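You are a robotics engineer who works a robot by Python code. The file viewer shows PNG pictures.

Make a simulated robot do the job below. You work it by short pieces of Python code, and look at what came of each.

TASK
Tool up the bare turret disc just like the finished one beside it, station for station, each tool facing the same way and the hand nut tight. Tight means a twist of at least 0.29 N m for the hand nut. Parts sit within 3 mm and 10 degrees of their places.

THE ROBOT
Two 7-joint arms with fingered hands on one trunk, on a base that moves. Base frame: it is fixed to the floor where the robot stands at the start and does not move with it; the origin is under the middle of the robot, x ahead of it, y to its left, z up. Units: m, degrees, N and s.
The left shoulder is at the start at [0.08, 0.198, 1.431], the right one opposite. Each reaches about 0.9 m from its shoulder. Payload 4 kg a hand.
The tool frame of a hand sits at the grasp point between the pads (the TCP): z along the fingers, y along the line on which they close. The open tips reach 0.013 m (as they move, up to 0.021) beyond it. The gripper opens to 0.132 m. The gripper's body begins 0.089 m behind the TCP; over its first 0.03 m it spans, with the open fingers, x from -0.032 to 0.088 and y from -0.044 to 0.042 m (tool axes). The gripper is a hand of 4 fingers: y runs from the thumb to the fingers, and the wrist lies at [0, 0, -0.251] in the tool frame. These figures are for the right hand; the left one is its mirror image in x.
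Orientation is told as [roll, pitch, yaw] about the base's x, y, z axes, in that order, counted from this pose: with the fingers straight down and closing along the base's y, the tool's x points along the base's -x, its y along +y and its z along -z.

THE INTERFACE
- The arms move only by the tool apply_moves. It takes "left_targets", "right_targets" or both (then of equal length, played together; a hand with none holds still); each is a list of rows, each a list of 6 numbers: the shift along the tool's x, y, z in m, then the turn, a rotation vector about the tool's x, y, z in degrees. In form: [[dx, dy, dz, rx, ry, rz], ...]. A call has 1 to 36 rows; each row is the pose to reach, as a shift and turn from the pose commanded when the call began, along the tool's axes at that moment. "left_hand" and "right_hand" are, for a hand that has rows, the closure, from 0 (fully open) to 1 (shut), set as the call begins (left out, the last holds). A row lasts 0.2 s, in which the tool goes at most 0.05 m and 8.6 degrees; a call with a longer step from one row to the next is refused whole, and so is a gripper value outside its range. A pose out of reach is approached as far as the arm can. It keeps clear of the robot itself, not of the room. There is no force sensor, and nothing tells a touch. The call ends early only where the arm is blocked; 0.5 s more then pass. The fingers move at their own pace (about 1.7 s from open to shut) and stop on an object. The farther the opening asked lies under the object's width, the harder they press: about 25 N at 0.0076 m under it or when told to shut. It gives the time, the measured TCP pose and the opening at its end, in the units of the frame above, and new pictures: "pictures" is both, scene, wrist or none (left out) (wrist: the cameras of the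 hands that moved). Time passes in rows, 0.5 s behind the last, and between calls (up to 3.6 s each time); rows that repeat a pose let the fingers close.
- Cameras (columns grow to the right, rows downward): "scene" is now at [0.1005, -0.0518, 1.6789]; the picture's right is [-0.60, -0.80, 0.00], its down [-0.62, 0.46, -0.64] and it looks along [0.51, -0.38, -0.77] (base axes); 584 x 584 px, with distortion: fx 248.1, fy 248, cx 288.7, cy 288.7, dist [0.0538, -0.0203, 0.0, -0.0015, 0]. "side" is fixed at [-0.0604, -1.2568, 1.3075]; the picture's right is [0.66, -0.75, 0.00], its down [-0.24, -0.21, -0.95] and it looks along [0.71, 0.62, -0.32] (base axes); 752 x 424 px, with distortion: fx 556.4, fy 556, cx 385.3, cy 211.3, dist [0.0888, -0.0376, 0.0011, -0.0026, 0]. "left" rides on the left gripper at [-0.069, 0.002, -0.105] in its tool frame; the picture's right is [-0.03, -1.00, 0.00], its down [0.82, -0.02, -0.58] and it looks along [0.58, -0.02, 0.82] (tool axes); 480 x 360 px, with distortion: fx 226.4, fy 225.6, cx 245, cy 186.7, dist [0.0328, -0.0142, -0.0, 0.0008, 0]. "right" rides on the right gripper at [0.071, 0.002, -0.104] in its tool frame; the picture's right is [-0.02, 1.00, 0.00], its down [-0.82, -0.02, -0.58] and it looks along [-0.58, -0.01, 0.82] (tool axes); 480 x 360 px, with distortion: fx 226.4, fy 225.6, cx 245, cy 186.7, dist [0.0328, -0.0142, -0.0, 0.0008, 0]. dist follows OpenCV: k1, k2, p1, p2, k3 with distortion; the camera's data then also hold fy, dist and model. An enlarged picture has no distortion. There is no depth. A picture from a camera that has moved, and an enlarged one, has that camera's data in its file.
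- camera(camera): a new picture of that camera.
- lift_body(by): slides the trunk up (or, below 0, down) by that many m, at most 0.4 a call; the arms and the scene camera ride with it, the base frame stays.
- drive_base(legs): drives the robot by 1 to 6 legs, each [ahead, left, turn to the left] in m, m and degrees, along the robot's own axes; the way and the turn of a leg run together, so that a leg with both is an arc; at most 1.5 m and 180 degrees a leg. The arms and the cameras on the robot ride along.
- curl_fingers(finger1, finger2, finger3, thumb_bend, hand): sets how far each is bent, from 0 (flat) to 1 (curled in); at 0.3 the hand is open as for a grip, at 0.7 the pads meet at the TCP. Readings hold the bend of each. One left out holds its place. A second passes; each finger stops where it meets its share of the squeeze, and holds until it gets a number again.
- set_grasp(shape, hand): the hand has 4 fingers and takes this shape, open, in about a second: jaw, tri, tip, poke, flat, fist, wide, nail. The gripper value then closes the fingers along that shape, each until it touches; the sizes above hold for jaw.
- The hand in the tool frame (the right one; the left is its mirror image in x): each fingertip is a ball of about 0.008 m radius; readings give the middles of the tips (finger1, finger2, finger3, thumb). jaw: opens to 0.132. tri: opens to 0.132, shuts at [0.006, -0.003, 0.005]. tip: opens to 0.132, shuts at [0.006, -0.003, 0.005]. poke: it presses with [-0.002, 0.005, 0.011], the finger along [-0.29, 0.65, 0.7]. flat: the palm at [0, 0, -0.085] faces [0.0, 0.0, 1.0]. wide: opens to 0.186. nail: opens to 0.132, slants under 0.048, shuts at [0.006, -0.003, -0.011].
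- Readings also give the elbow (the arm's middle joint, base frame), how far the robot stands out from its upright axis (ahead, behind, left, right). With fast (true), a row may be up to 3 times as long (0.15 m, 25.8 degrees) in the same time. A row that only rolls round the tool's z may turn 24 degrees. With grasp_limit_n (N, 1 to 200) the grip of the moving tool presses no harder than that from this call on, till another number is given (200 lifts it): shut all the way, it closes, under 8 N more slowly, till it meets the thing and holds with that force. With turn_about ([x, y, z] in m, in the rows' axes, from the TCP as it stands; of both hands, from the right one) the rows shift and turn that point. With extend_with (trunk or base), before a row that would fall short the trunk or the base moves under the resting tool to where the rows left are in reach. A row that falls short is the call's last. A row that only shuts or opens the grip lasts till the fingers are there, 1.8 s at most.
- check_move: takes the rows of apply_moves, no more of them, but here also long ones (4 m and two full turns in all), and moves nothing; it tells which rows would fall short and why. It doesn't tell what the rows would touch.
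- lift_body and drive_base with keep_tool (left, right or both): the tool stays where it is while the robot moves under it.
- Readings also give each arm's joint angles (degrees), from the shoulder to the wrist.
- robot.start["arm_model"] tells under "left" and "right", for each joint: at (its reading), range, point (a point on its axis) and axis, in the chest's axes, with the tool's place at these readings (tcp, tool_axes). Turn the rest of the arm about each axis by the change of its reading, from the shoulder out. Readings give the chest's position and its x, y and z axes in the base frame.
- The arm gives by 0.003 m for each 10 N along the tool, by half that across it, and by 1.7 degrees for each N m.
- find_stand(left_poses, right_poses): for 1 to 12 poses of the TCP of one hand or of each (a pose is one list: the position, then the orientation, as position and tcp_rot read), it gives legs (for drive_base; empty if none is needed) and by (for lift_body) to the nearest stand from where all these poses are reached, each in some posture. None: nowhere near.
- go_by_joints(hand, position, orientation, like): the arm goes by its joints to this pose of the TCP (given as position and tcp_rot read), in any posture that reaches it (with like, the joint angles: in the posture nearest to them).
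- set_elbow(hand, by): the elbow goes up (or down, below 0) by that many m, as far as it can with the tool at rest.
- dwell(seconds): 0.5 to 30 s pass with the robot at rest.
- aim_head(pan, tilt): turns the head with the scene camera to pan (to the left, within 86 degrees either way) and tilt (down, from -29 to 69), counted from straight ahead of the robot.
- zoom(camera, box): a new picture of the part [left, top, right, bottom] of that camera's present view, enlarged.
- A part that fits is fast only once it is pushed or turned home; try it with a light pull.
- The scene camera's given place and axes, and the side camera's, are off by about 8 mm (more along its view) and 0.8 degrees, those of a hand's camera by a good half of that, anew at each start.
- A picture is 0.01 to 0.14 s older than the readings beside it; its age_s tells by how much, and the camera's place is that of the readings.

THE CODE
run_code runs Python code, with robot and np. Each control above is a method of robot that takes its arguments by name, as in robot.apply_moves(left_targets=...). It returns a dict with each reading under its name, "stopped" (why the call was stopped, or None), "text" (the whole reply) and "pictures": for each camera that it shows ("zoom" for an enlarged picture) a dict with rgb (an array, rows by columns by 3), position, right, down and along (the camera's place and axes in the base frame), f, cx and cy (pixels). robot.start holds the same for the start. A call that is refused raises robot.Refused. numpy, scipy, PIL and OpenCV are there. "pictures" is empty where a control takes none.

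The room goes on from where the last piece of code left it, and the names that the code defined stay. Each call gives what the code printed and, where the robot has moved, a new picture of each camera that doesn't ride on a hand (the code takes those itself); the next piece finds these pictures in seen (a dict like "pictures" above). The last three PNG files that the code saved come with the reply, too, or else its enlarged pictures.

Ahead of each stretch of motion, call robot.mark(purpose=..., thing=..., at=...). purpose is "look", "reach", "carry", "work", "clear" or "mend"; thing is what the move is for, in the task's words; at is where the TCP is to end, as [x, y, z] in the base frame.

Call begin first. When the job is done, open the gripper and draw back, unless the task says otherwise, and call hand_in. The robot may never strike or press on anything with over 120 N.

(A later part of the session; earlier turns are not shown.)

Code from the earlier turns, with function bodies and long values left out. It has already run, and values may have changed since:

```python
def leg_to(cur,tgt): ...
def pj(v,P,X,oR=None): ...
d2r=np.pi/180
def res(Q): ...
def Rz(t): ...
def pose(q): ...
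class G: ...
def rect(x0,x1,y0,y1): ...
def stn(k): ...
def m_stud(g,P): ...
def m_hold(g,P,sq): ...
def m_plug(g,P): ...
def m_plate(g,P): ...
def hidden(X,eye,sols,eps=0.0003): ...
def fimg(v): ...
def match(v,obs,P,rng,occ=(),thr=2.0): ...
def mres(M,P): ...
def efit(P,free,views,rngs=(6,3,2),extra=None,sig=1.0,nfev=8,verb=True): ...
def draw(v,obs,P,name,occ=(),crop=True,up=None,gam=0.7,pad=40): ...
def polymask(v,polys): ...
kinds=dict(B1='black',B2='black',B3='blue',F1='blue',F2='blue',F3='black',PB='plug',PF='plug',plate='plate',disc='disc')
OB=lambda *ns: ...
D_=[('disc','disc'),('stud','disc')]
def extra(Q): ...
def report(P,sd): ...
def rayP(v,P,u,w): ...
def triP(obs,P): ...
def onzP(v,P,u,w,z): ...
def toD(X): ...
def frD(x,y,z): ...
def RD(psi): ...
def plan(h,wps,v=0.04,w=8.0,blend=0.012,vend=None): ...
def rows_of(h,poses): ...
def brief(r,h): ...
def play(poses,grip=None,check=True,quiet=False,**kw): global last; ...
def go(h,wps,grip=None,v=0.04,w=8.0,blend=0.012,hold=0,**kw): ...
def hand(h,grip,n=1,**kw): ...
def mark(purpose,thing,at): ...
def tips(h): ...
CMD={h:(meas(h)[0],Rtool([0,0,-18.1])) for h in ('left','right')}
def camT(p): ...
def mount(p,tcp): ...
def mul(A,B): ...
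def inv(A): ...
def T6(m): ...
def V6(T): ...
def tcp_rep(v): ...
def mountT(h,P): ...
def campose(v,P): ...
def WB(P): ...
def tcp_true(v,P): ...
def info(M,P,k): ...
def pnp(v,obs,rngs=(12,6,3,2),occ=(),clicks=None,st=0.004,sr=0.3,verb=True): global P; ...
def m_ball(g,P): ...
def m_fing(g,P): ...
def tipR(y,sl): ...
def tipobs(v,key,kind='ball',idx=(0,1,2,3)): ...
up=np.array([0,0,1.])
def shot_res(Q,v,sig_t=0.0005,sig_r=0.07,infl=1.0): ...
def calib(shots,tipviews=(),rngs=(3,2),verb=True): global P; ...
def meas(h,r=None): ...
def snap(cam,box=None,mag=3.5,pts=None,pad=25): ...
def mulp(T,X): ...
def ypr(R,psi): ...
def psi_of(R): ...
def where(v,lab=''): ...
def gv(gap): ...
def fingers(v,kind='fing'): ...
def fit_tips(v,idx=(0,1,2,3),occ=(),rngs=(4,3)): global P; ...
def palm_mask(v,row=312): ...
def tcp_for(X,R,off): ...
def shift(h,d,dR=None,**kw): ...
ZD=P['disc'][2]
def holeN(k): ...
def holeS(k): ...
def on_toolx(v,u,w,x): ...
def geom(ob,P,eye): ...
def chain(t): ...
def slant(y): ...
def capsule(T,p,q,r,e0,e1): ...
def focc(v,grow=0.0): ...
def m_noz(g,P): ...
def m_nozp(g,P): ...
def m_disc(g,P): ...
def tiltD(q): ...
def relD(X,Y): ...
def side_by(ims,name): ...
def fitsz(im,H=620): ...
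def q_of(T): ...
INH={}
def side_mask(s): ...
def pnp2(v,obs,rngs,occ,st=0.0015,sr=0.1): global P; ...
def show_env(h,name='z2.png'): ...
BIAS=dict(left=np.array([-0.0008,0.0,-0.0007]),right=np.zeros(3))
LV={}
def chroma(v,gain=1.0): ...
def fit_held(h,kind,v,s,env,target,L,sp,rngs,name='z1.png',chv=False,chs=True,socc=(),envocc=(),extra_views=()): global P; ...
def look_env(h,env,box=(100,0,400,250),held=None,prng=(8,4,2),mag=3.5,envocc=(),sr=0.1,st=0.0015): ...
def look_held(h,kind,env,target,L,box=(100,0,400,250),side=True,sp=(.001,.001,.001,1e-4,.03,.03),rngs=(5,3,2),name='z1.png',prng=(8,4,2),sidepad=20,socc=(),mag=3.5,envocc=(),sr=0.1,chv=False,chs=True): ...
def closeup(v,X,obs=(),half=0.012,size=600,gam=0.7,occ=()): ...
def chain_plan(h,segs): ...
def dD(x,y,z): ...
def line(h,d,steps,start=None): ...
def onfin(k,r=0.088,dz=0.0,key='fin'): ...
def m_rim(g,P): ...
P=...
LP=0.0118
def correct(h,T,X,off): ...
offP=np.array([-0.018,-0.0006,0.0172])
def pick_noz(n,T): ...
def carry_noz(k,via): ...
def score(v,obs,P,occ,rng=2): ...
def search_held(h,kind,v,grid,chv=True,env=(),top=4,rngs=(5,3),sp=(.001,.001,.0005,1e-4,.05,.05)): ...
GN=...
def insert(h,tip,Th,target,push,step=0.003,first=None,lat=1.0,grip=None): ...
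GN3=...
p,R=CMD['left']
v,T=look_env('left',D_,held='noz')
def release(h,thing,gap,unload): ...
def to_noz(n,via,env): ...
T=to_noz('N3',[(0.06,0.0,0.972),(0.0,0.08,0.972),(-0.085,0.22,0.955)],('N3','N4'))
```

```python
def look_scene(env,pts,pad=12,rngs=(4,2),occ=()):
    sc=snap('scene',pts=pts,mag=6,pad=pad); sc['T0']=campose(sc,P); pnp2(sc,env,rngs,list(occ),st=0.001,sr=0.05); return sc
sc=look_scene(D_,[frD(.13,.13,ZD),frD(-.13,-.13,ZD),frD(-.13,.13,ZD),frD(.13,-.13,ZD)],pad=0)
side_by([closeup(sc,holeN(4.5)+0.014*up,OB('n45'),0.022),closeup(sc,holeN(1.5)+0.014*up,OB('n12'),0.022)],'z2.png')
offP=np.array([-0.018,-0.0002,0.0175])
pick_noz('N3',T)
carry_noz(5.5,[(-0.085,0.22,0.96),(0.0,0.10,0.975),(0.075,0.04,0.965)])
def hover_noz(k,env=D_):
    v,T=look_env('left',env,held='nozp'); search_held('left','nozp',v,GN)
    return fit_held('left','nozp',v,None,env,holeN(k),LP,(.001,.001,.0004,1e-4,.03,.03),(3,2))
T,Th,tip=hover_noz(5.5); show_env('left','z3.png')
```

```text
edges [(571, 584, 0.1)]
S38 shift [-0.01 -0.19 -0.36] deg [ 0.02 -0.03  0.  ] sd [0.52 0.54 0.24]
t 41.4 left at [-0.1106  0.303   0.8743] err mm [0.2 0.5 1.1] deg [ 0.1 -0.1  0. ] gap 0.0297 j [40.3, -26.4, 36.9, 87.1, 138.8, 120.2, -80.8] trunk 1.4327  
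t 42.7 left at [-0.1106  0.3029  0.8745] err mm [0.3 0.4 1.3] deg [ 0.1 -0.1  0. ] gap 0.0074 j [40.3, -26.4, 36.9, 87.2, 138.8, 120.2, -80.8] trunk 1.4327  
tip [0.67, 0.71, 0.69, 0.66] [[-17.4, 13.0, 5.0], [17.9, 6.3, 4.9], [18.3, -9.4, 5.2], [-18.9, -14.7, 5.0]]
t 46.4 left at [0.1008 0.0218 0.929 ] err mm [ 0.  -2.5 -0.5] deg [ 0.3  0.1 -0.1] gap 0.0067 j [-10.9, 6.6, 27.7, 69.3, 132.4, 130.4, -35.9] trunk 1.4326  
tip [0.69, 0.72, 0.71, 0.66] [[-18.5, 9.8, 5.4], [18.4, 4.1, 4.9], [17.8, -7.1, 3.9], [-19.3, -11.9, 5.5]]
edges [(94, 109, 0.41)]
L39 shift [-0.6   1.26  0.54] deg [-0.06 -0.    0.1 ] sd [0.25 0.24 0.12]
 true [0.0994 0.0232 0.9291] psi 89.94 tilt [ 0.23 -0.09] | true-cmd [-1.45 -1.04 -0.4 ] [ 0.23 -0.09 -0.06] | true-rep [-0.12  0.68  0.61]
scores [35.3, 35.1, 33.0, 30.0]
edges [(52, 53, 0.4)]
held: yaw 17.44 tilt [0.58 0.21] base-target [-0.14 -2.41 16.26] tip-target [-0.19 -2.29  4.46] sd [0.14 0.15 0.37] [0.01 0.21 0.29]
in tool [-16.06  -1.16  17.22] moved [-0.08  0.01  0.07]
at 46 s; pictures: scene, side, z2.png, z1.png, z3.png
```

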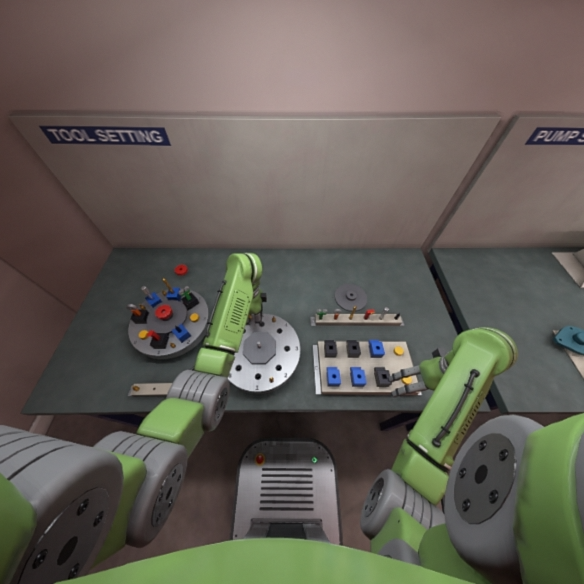

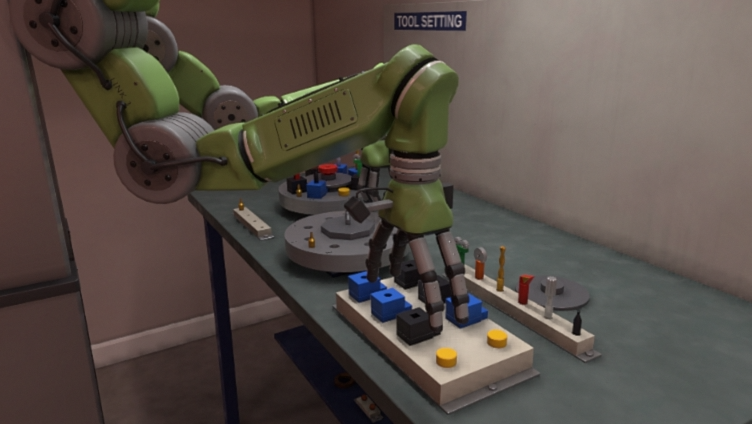

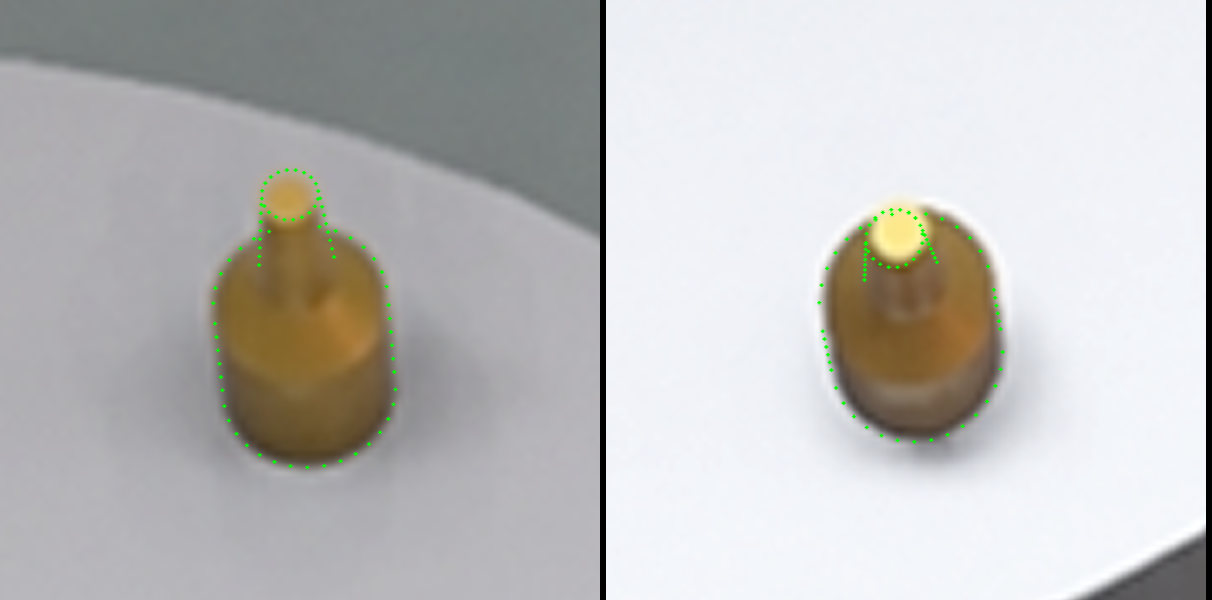

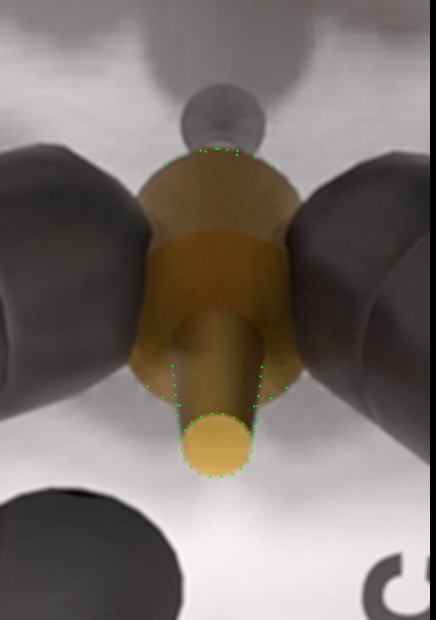

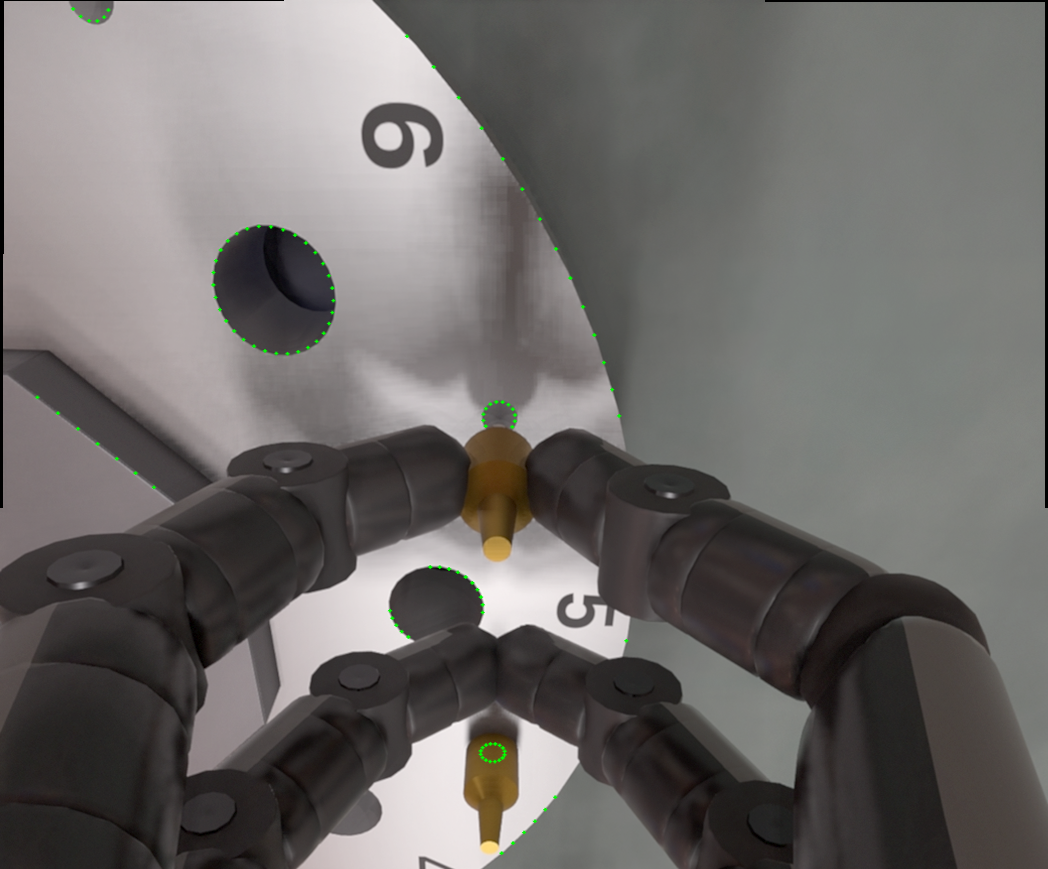

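```python
shift('left',[0.0001,0.0019,-0.0032],v=0.005)
T,Th,tip=look_held('left','nozp',D_,holeN(5.5),LP,side=False,sp=(.001,.001,.0003,1e-4,.03,.03),rngs=(3,2))
```

```text
t 47.1 left at [0.0999 0.0246 0.9263] err mm [-1.  -1.5  0. ] deg [ 0.3 -0.  -0.1] gap 0.0067 j [-10.6, 6.6, 27.3, 69.3, 132.9, 129.6, -35.7] trunk 1.4326  
edges [(87, 106, 0.43)]
L40 shift [ 0.25  0.2  -0.57] deg [-0.05  0.02  0.08] sd [0.25 0.24 0.12]
 true [0.1001 0.0252 0.9263] psi 89.95 tilt [ 0.25 -0.13] | true-cmd [-0.76 -0.89  0.01] [ 0.25 -0.13 -0.05] | true-rep [0.18 0.89 0.03]
edges [(52, 53, 0.46)]
held: yaw 17.44 tilt [0.66 0.21] base-target [ 0.65 -0.35 13.43] tip-target [ 0.6  -0.21  1.63] sd [0.14 0.12 0.29] [0.01 0.2  0.32]
in tool [-16.06  -1.15  17.26] moved [-0.    0.01  0.04]
at 47 s; pictures: scene, side, z1.png
```

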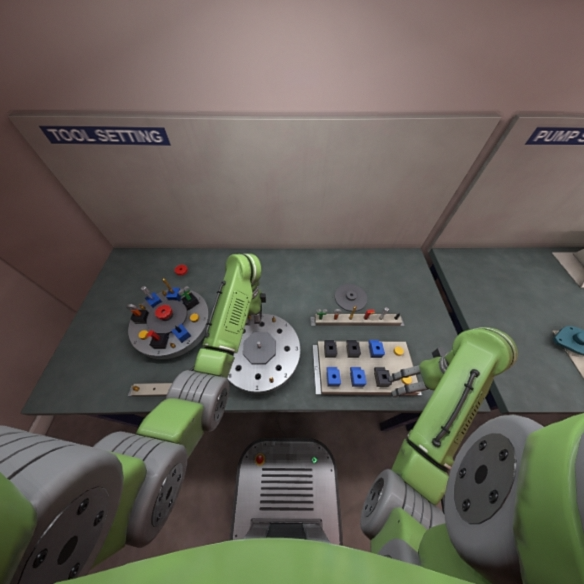

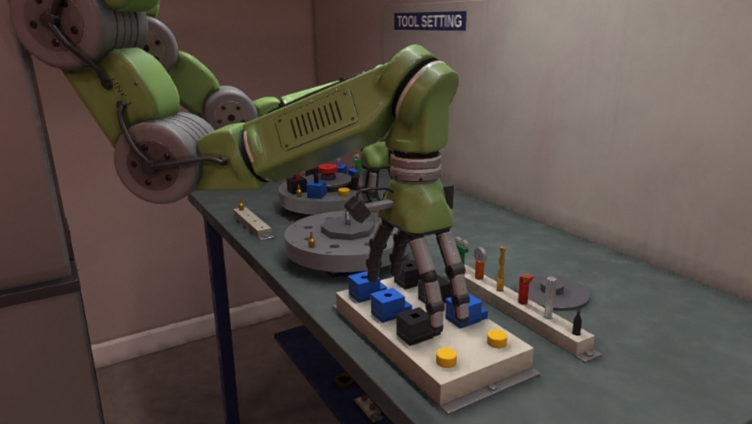

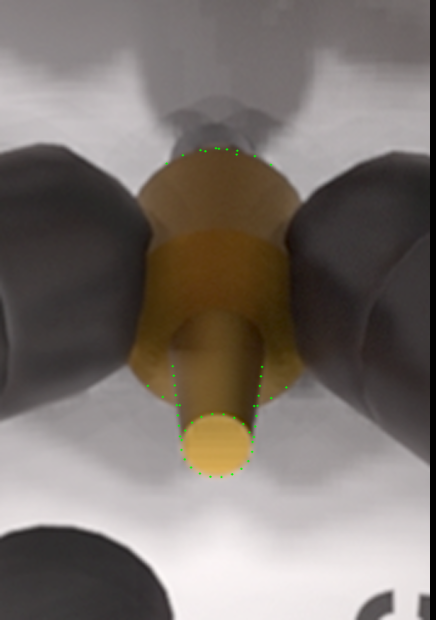

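```python
def insert(h,tip,Th,target,push,step=0.003,ff=(0,0),ff0=0.002,grip=None,lat=1.0):
    p,R=CMD[h]; e=(tip-target)*lat; e[2]=0; H=Th[0][2]-target[2]; h0=max(tip[2]-target[2],0)
    zs=[min(0.6*h0,step)]
    while zs[-1]<H+push-1e-5: zs.append(min(zs[-1]+(step*0.6 if zs[-1]<h0+0.001 else step),H+push))
    return play({h:[(p-e-z*up+dD(*ff,0)*np.clip((z-h0-ff0)/(H+push-h0-ff0),0,1),R) for z in zs]},grip)
def seat_noz(k):
    v,T=look_env('left',D_,held='noz')
    search_held('left','noz',v,[np.array([dx,dy,dz,rx*d2r,ry*d2r,0]) for dx in (-.0005,.0005) for dy in (-.0007,0,.0007) for dz in (-.001,-.0025) for rx in (-2,0,2) for ry in (-3,0,3)],sp=(.001,.001,.001,1e-4,.05,.05))
    return fit_held('left','noz',v,None,D_,holeN(k),LP,(.001,.001,.0015,1e-4,.03,.03),(3,2),chv=True)
insert('left',tip,Th,holeN(5.5),0.006,ff=(-0.002,-0.001))
T,Th,tip=seat_noz(5.5)
```

```text
t 49.0 left at [0.1003 0.0242 0.9113] err mm [ 2.  -1.1  4.4] deg [ 0.4 -0.5 -0.1] gap 0.0071 j [-10.7, 7.2, 25.0, 68.8, 135.2, 125.5, -33.1] trunk 1.4318  
edges [(64, 79, 0.54)]
L41 shift [-0.75 -1.08  0.42] deg [-0.04  0.04 -0.  ] sd [0.22 0.23 0.11]
 true [0.0996 0.0258 0.9116] psi 90.00 tilt [ 0.55 -0.39] | true-cmd [1.26 0.5  4.71] [ 0.55 -0.39  0.  ] | true-rep [-0.54 -0.17  0.43]
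scores [29.6, 29.6, 29.4, 29.3]
edges [(48, 50, 0.47)]
held: yaw 17.50 tilt [-0.66  0.27] base-target [-0.06  0.36  1.03] tip-target [ -0.11   0.23 -10.77] sd [0.15 0.26 0.73] [0.01 0.33 0.28]
in tool [-16.11  -0.98  15.02] moved [0.02 0.   0.03]
at 49 s; pictures: scene, side, z1.png
```

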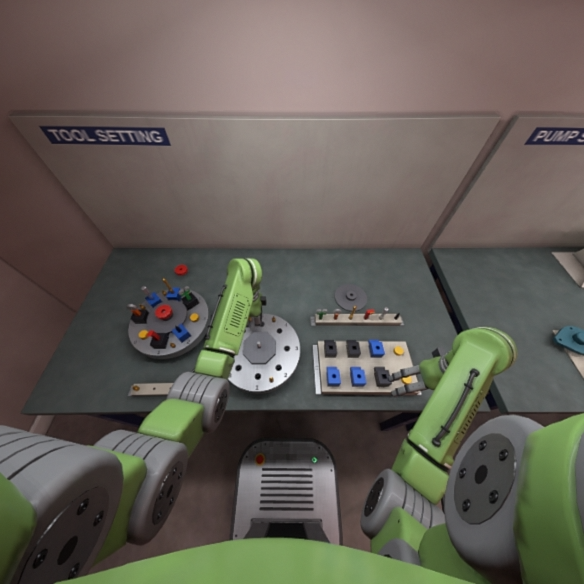

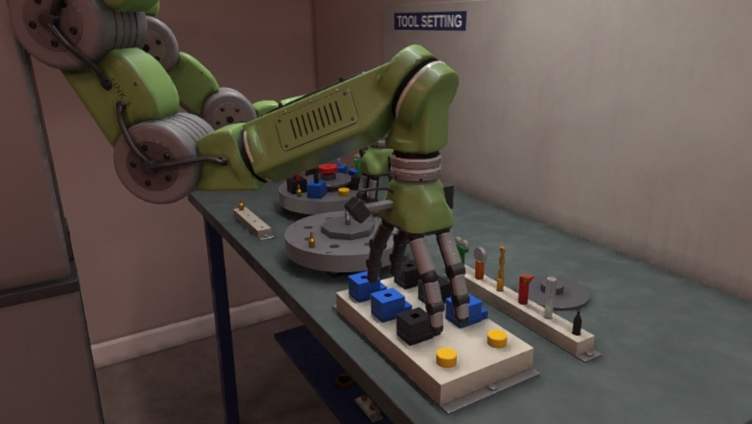

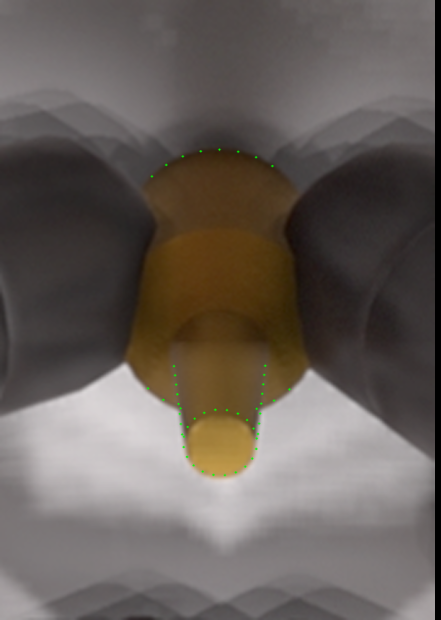

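```python
def release(h,thing,gap,unload,n=3):
    p,R=CMD[h]; mark('clear',thing,p+0.04*up)
    return play({h:[(p+dD(*unload),R)]*n},{h:gv(gap)},check=False)
release('left','coolant nozzle',0.028,(0.002,0.001,0.004))
P['n56']=np.r_[holeN(5.5),0]; kinds['n56']='noz'
offP=np.array([-0.0187,-0.0003,0.0175])
T=to_noz('N4',[(0.06,0.06,0.968),(-0.01,0.12,0.968),(-0.095,0.25,0.955)],('N4',))
sc=look_scene(D_,[frD(.13,.13,ZD),frD(-.13,-.13,ZD),frD(-.13,.13,ZD),frD(.13,-.13,ZD)],pad=0)
side_by([closeup(sc,holeN(4.5)+0.014*up,OB('n45'),0.022),closeup(sc,holeN(5.5)+0.014*up,OB('n56'),0.022)],'z2.png')
```

```text
t 50.1 left at [0.1    0.0261 0.9123] err mm [-0.3 -0.2  1.4] deg [ 0.4 -0.1 -0.1] gap 0.0272 j [-10.4, 7.1, 25.2, 68.8, 135.2, 126.0, -33.6] trunk 1.4316  
t 53.4 left at [-0.1088  0.3519  0.8888] err mm [0.5 0.9 1.6] deg [ 0.2 -0.2 -0.1] gap 0.0262 j [46.6, -21.1, 39.1, 81.6, 137.0, 123.4, -89.0] trunk 1.4327  
edges [(74, 75, 0.39)]
L42 shift [ 1.04 -0.66 -0.13] deg [ 0.  0. -0.] sd [0.16 0.19 0.54]
 true [-0.1095  0.3514  0.8876] psi 89.99 tilt [0.27 0.02] | true-cmd [-0.16  0.38  0.35] [ 0.27  0.02 -0.01] | true-rep [ 0.41 -0.74  0.25]
nozzle in tool [-18.1679   0.5356  31.9383]
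edges [(567, 584, 0.12)]
S43 shift [ 0.02 -0.27 -0.34] deg [ 0.01 -0.03  0.  ] sd [0.53 0.54 0.24]
at 53 s; pictures: scene, side, z1.png, z2.png
```

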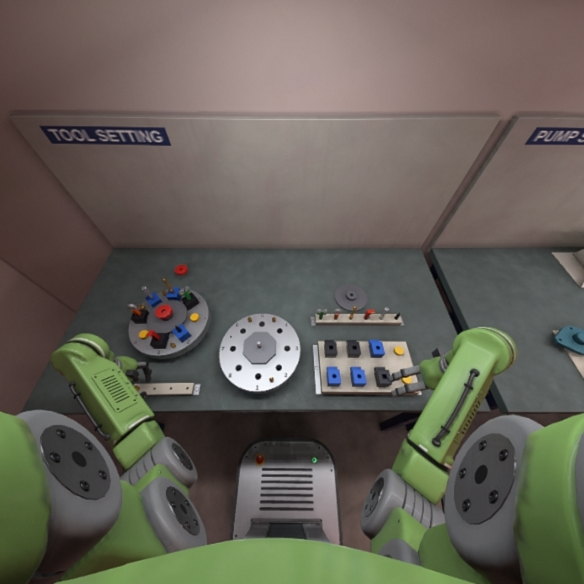

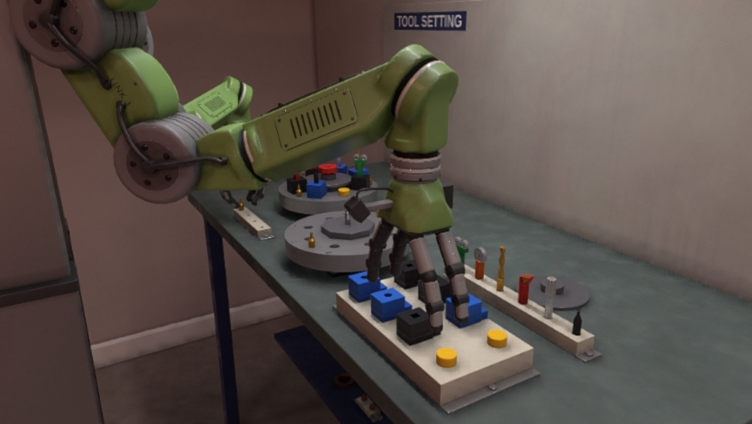

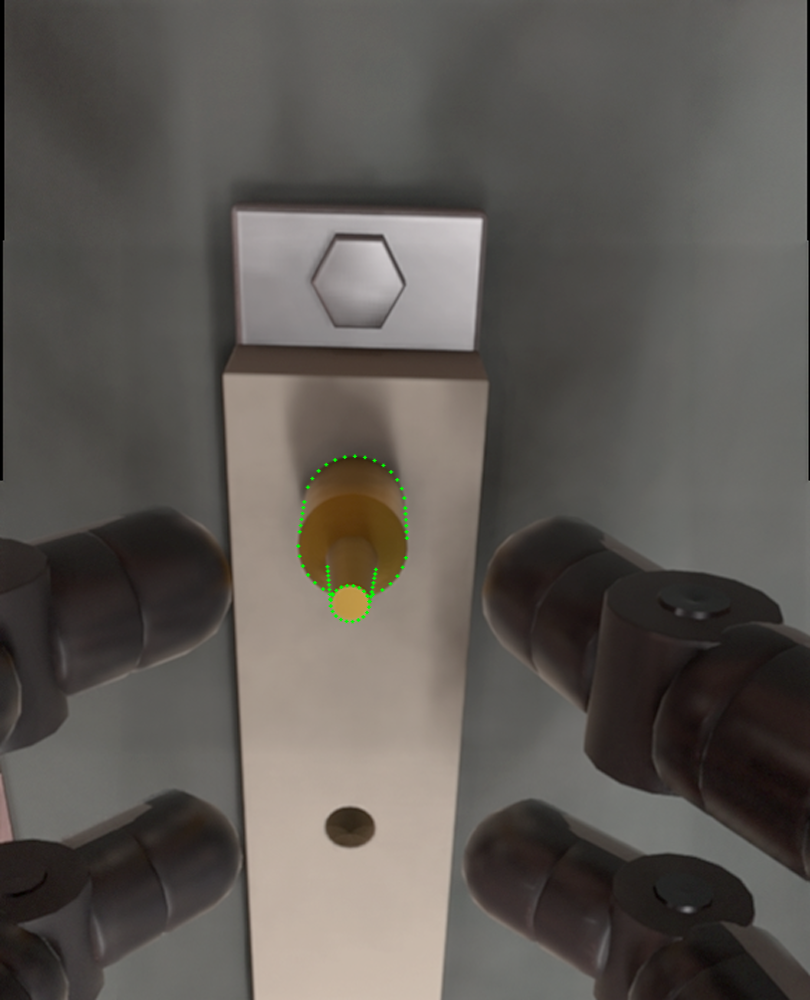

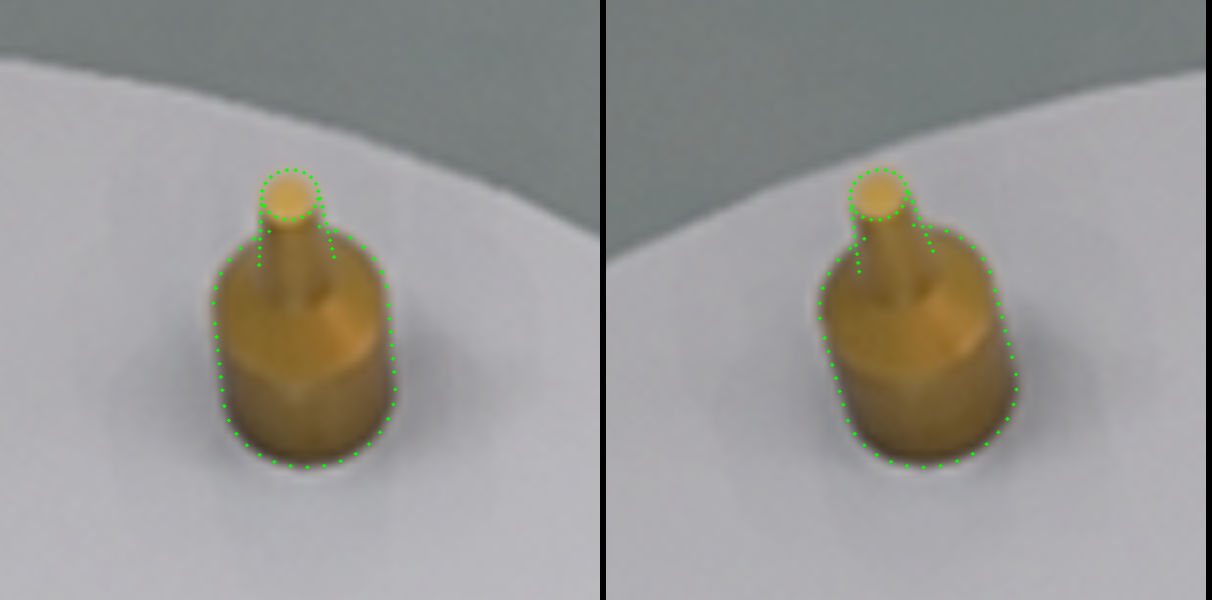

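```python
pick_noz('N4',T)
def carry_noz(k,via,bias=(0.0008,0.0012)):
    p0,Rc=CMD['left']; hov=tcp_for(holeN(k)+(LP+0.005)*up,Rc,INH['left'][0])+dD(*bias,0)
    mark('carry','coolant nozzle',hov-0.017*up)
    ps=chain_plan('left',[line('left',up,[0.003,0.009,0.017]),([(np.r_[p0[:2],0.915],Rc)]+[(frD(*w),Rc) for w in via]+[(hov+0.018*up,Rc),(hov,Rc)],dict(v=0.04,blend=0.012))])
    play({'left':ps}); tips('left')
carry_noz(6.5,[(-0.095,0.25,0.955),(-0.02,0.125,0.96)])
T,Th,tip=hover_noz(6.5); show_env('left','z3.png')
```

```text
t 55.0 left at [-0.1086  0.3499  0.8738] err mm [ 1.5 -0.7  1. ] deg [ 0.2 -0.2 -0.1] gap 0.0262 j [46.5, -20.2, 36.7, 80.9, 139.1, 119.8, -86.8] trunk 1.4327  
t 56.3 left at [-0.1087  0.35    0.8737] err mm [ 1.5 -0.6  0.9] deg [ 0.2 -0.2 -0.1] gap 0.0044 j [46.5, -20.2, 36.7, 80.9, 139.1, 119.8, -86.8] trunk 1.4327  
tip [0.66, 0.71, 0.7, 0.68] [[-18.1, 13.3, 6.5], [18.2, 6.0, 5.6], [18.2, -8.7, 5.9], [-19.1, -12.8, 6.3]]
t 59.9 left at [0.0428 0.0827 0.931 ] err mm [ 1.  -1.7  1.5] deg [ 0.2 -0.2 -0.1] gap 0.0051 j [-3.8, -9.1, 35.6, 80.3, 128.8, 135.7, -46.7] trunk 1.4327  
tip [0.68, 0.72, 0.71, 0.68] [[-17.5, 11.7, 5.4], [18.2, 3.9, 3.8], [18.4, -6.5, 3.2], [-19.5, -11.1, 5.3]]
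edges [(62, 65, 0.26)]
L44 shift [-0.86 -0.05  0.82] deg [ 0.02 -0.07  0.08] sd [0.29 0.3  0.2 ]
 true [0.0418 0.0831 0.9308] psi 89.89 tilt [ 0.31 -0.13] | true-cmd [-0.02 -1.26  1.35] [ 0.31 -0.13 -0.11] | true-rep [-0.61 -0.76  1.05]
scores [36.0, 36.0, 36.0, 26.2]
edges [(51, 53, 0.3)]
held: yaw 17.38 tilt [ 0.2  -0.45] base-target [-0.24  1.8  18.02] tip-target [-0.15  1.85  6.22] sd [0.09 0.13 0.37] [0.01 0.22 0.2 ]
in tool [-19.27   0.4   17.24] moved [-0.19  0.05  0.04]
at 60 s; pictures: scene, side, z1.png, z3.png
```

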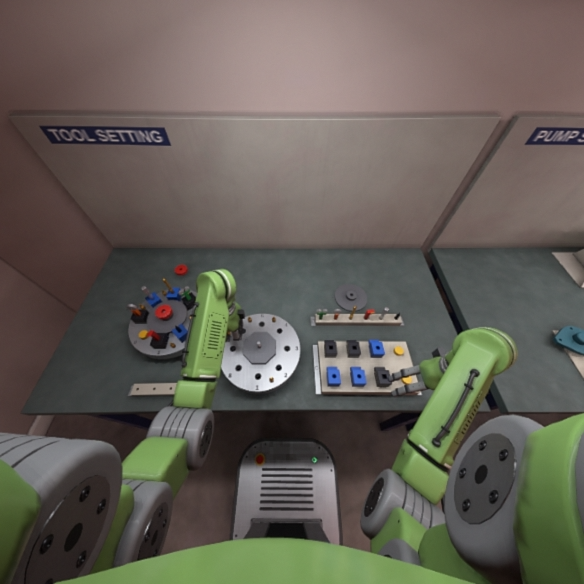

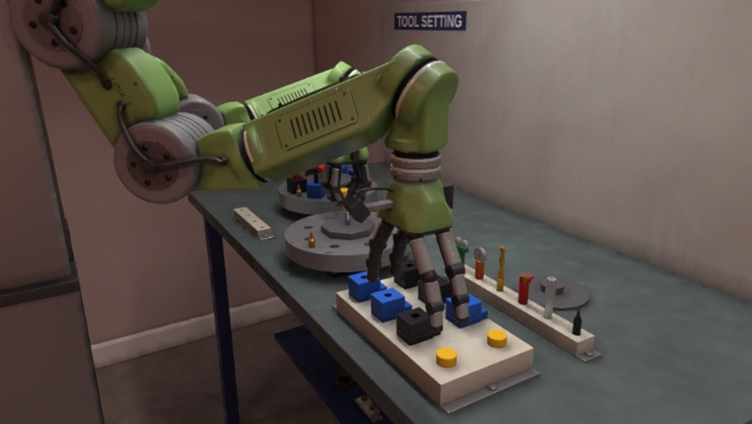

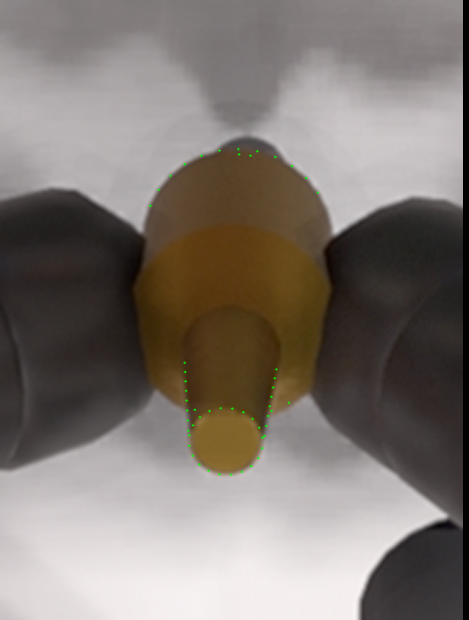

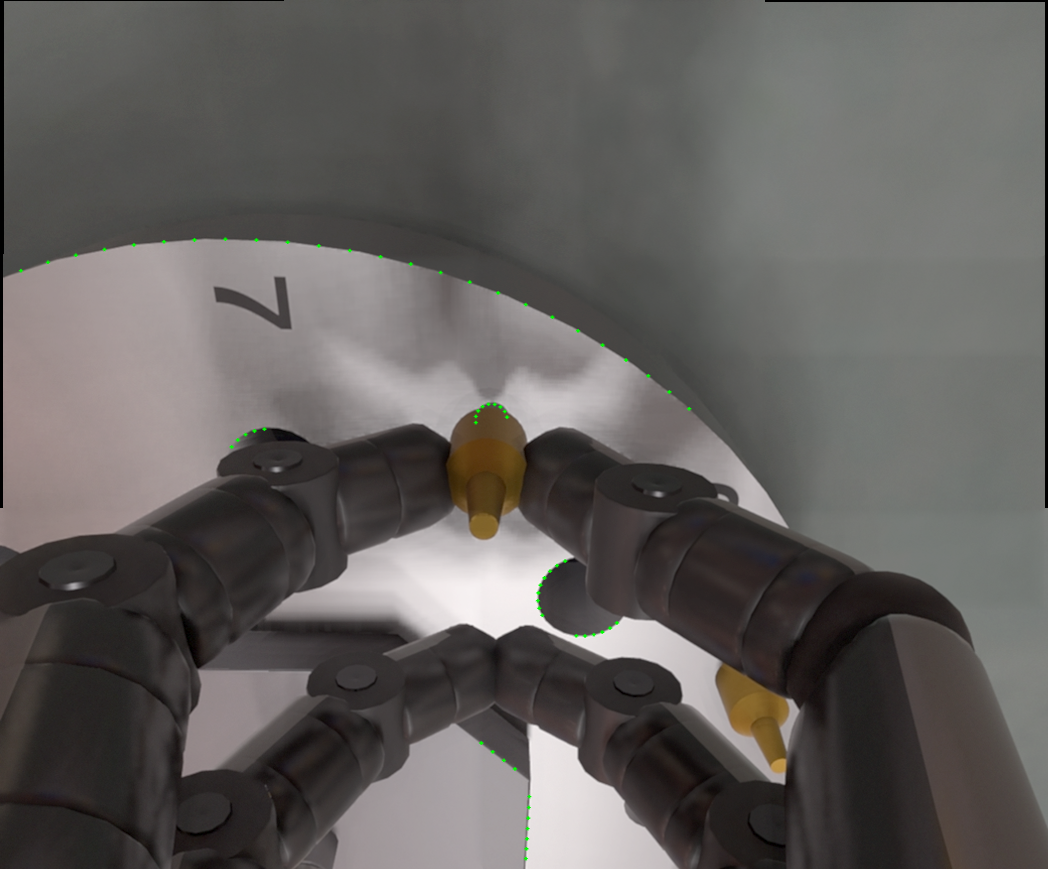

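```python
shift('left',[0.0,-0.002,-0.0048],v=0.005)
T,Th,tip=look_held('left','nozp',D_,holeN(6.5),LP,side=False,sp=(.001,.001,.0003,1e-4,.03,.03),rngs=(3,2))
```

```text
t 60.9 left at [0.0424 0.082  0.9251] err mm [ 0.6 -0.4  0.4] deg [ 0.2 -0.2 -0.1] gap 0.0051 j [-3.9, -8.8, 34.6, 80.3, 129.8, 134.3, -45.5] trunk 1.4325  
edges [(16, 76, 0.36)]
L45 shift [0.41 0.77 0.59] deg [ 0.    0.02 -0.04] sd [0.32 0.54 1.29]
 true [0.0414 0.0807 0.9285] psi 90.08 tilt [ 0.25 -0.09] | true-cmd [-0.37 -1.72  3.82] [ 0.25 -0.09  0.08] | true-rep [-0.   -0.02  1.67]
edges [(50, 53, 0.34)]
held: yaw 17.57 tilt [ 0.14 -0.42] base-target [-0.66 -0.66 15.64] tip-target [-0.58 -0.63  3.84] sd [0.09 0.11 0.29] [0.01 0.21 0.2 ]
in tool [-19.28   0.39  17.26] moved [-0.02 -0.01  0.02]
at 61 s; pictures: scene, side, z1.png
```

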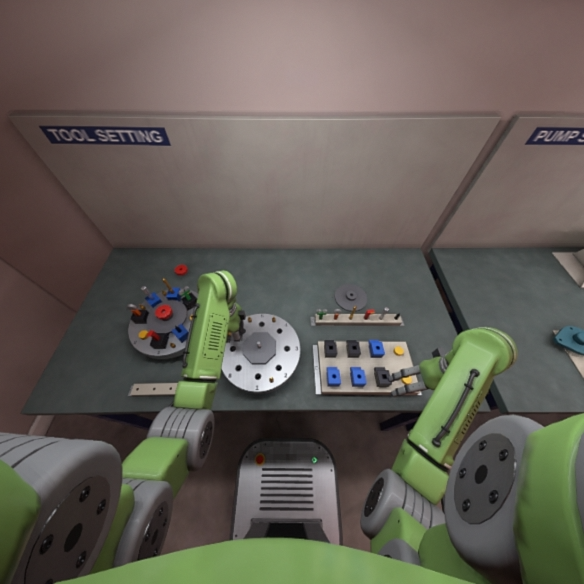

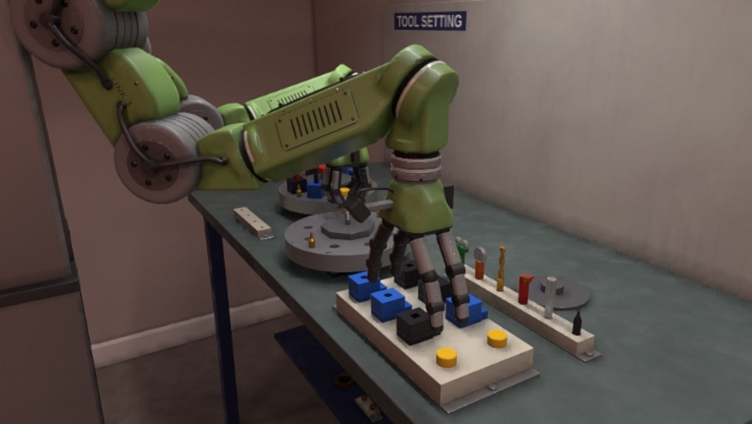

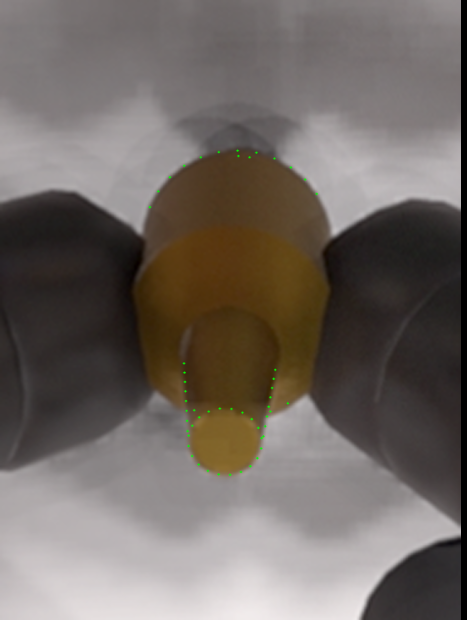

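```python
src11=r'''
def locate(v,env,held=None,envocc=(),prng=(6,3,2),sr=0.1,st=0.0015,span=0.0015):
    h=v['cam']; v.pop('T0',None); Tr=campose(v,P); Tm=mul(meas(h,v['rd']),mountT(h,P)); c0=(Tr[0]+Tm[0])/2+BIAS[h]
    def occs(): return focc(v,0.001)+list(envocc)+([(held,mul(tcp_true(v,P),INH[h]))] if held else [])
    cand=[np.zeros(3)]+[s*span*np.array(d,float) for s in (1,-1) for d in ((1,0,0),(0,1,0),(0,0,1),(1,1,0),(1,-1,0),(1,0,1),(1,0,-1),(0,1,1),(0,1,-1))]
    v['T0']=(c0,Tr[1]); oc=occs(); sc=[]
    for d in cand:
        v['T0']=(c0+d,Tr[1]); M=match(v,env,P,5,oc); sc.append(M['w'].sum())
    best=None
    for i in np.argsort(sc)[::-1][:3]:
        v['T0']=(c0+cand[i],Tr[1]); k='c_'+v['shot']; Q=dict(P); Q[k]=np.zeros(6)
        Q,sd,Ms=efit(Q,{k:(0,np.array([st]*3+[sr*d2r]*3))},[(v,env,oc)],prng[:2],verb=False,nfev=5); s=score(v,env,Q,oc)
        if best is None or s>best[0]: best=(s,campose(v,Q))
        if s>0.6*len(Ms[0]['allu']): break
    Tt=mul(best[1],inv(mountT(h,P)))
    v['T0']=(mul((Tt[0],Tr[1]@mountT(h,P)[1].T),mountT(h,P))[0],Tr[1]); oc=occs()
    pnp2(v,env,(3,2),oc,sr=sr,st=st); LV[h]=v
    BIAS[h]=0.7*BIAS[h]+0.3*(v['T0'][0]-(Tr[0]+Tm[0])/2)
    return where(v)
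def look_env(h,env,box=(100,0,400,250),held=None,prng=(6,3,2),mag=3.5,envocc=(),sr=0.1,st=0.0015):
    v=snap(h,list(box),mag); return v,locate(v,env,held,envocc,prng,sr,st)
'''
open('lib11.py','w').write(src11); exec(src11)
BIAS['left']=np.zeros(3)
v=LV['left']; ENV=D_+OB('n56')
T=locate(v,ENV,'nozp')
T,Th,tip=fit_held('left','nozp',v,None,D_,holeN(6.5),LP,(.001,.001,.0003,1e-4,.03,.03),(3,2)); show_env('left')
```

```text
edges [(55, 56, 0.34)]
L45 shift [ 0.11 -0.08 -0.15] deg [ 0.03 -0.05  0.09] sd [0.29 0.29 0.21]
 true [0.042  0.0821 0.9254] psi 89.94 tilt [ 0.27 -0.1 ] | true-cmd [ 0.18 -0.32  0.71] [ 0.27 -0.1  -0.06] | true-rep [ 0.55  1.38 -1.44]
edges [(50, 53, 0.33)]
held: yaw 17.43 tilt [ 0.17 -0.43] base-target [-0.05  0.74 12.52] tip-target [0.04 0.77 0.72] sd [0.09 0.11 0.29] [0.01 0.21 0.2 ]
in tool [-19.27   0.39  17.28] moved [ 0.01 -0.    0.02]
at 61 s; pictures: z1.png, z2.png
```

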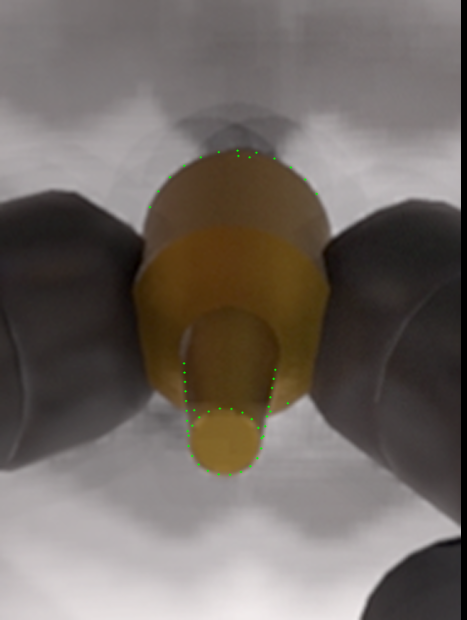

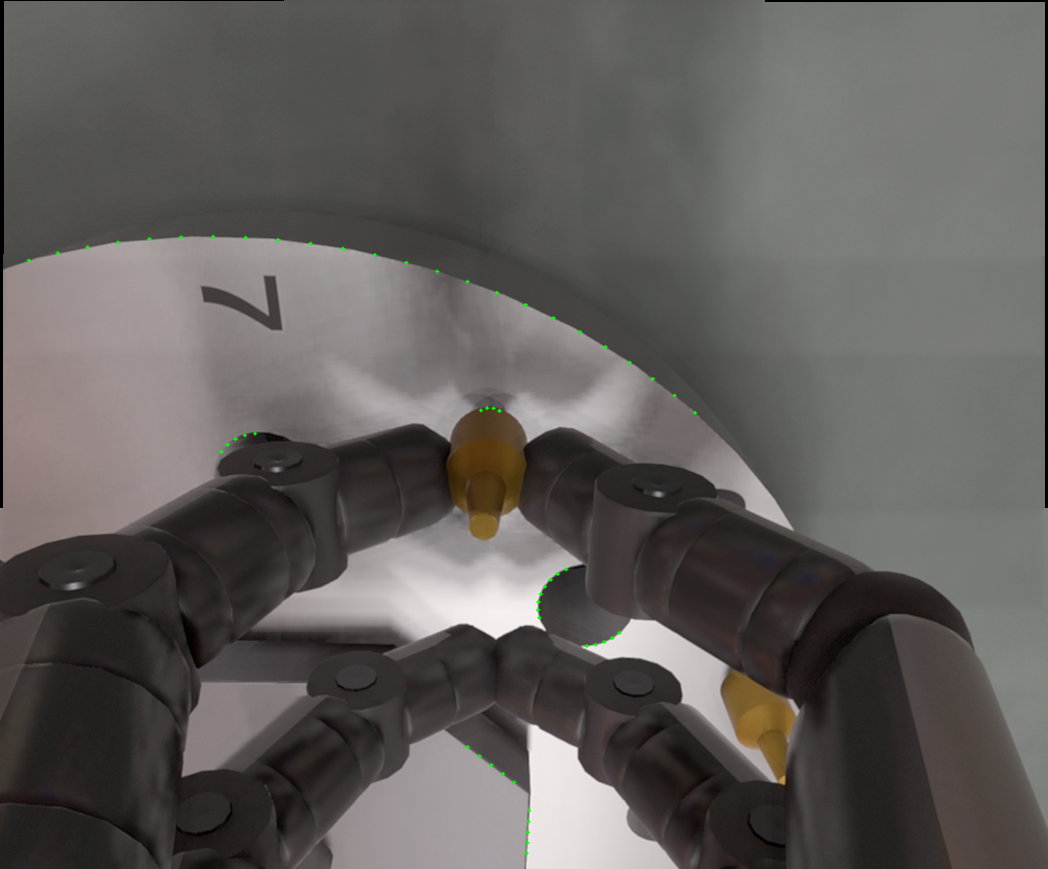

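```python
insert('left',tip,Th,holeN(6.5),0.0058,ff=(-0.0013,-0.0009))
T,Th,tip=seat_noz(6.5)
```

```text
t 62.8 left at [0.0407 0.0791 0.9115] err mm [ 0.2 -1.6  5.1] deg [ 0.5 -0.5 -0.1] gap 0.0051 j [-4.5, -8.1, 32.1, 80.1, 132.0, 130.4, -42.4] trunk 1.4328  
edges [(37, 38, 0.32)]
L46 shift [ 0.08 -0.03  0.04] deg [ 0.02 -0.04  0.08] sd [0.28 0.27 0.2 ]
 true [0.0416 0.0798 0.9115] psi 89.95 tilt [ 0.64 -0.49] | true-cmd [ 1.13 -0.95  5.12] [ 0.64 -0.49 -0.05] | true-rep [-0.09 -0.32  0.28]
scores [37.0, 36.9, 36.1, 36.1]
edges [(52, 53, 0.43)]
held: yaw 17.44 tilt [ 1.97 -1.38] base-target [ 0.04 -0.57  1.18] tip-target [  0.32  -0.17 -10.61] sd [0.11 0.24 0.8 ] [0.01 0.36 0.23]
in tool [-20.19  -0.    14.85] moved [-0.04 -0.01 -0.11]
at 63 s; pictures: scene, side, z1.png
```

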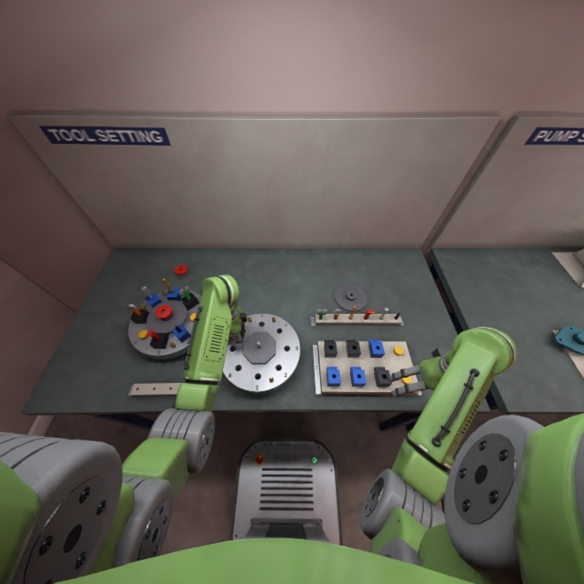

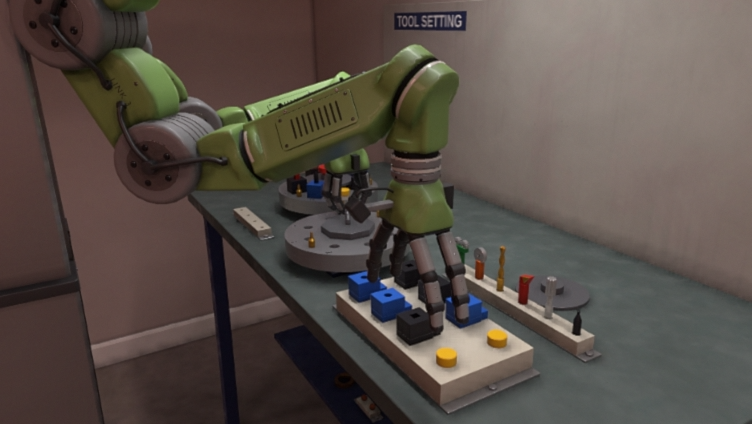

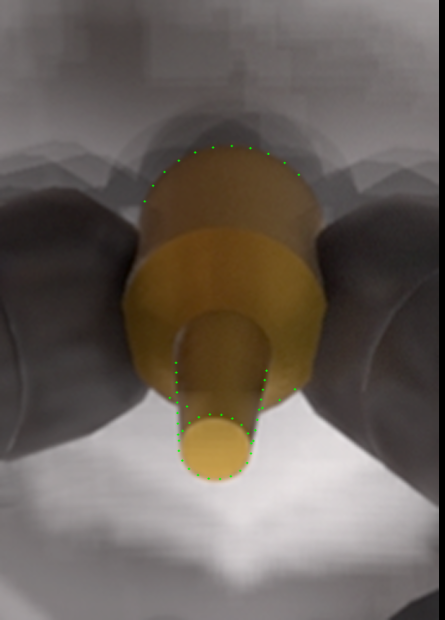

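```python
p,R=CMD['left']
play({'left':[(p+dD(0.0003,0.001,0),R),(p+dD(0.0004,0.0019,-0.0008),R)]})
v,T=look_env('left',ENV,held='noz')
search_held('left','noz',v,[np.array([dx,dy,dz,rx*d2r,ry*d2r,0]) for dx in (0,.0005,.001) for dy in (0,.0005) for dz in (0,.001) for rx in (-1.5,0,1.5) for ry in (-3,-1.5,0,1.5,3)],sp=(.001,.001,.001,1e-4,.05,.05))
T,Th,tip=fit_held('left','noz',v,None,D_,holeN(6.5),LP,(.001,.001,.0015,1e-4,.03,.03),(3,2),chv=True)
```

```text
t 63.3 left at [0.0406 0.0797 0.9114] err mm [-0.3 -2.9  5.8] deg [ 0.4 -0.5 -0.1] gap 0.0051 j [-4.2, -8.0, 31.8, 80.0, 132.4, 130.1, -42.5] trunk 1.4328  
edges [(35, 35, 0.31)]
L47 shift [ 0.05 -0.03  0.03] deg [ 0.02 -0.03  0.07] sd [0.28 0.27 0.19]
 true [0.0418 0.0807 0.9102] psi 89.86 tilt [ 0.6  -0.39] | true-cmd [ 0.89 -1.95  4.65] [ 0.6  -0.39 -0.14] | true-rep [-0.4   0.11  0.16]
scores [35.1, 35.1, 34.2, 34.2]
edges [(40, 40, 0.59)]
held: yaw 17.36 tilt [-0.89 -0.85] base-target [ 0.09 -0.87 -1.19] tip-target [  0.26  -1.05 -12.99] sd [0.25 0.5  1.03] [0.01 0.39 0.49]
in tool [-18.99   0.12  15.91] moved [0.62 0.06 0.85]
at 63 s; pictures: scene, side, z1.png
```

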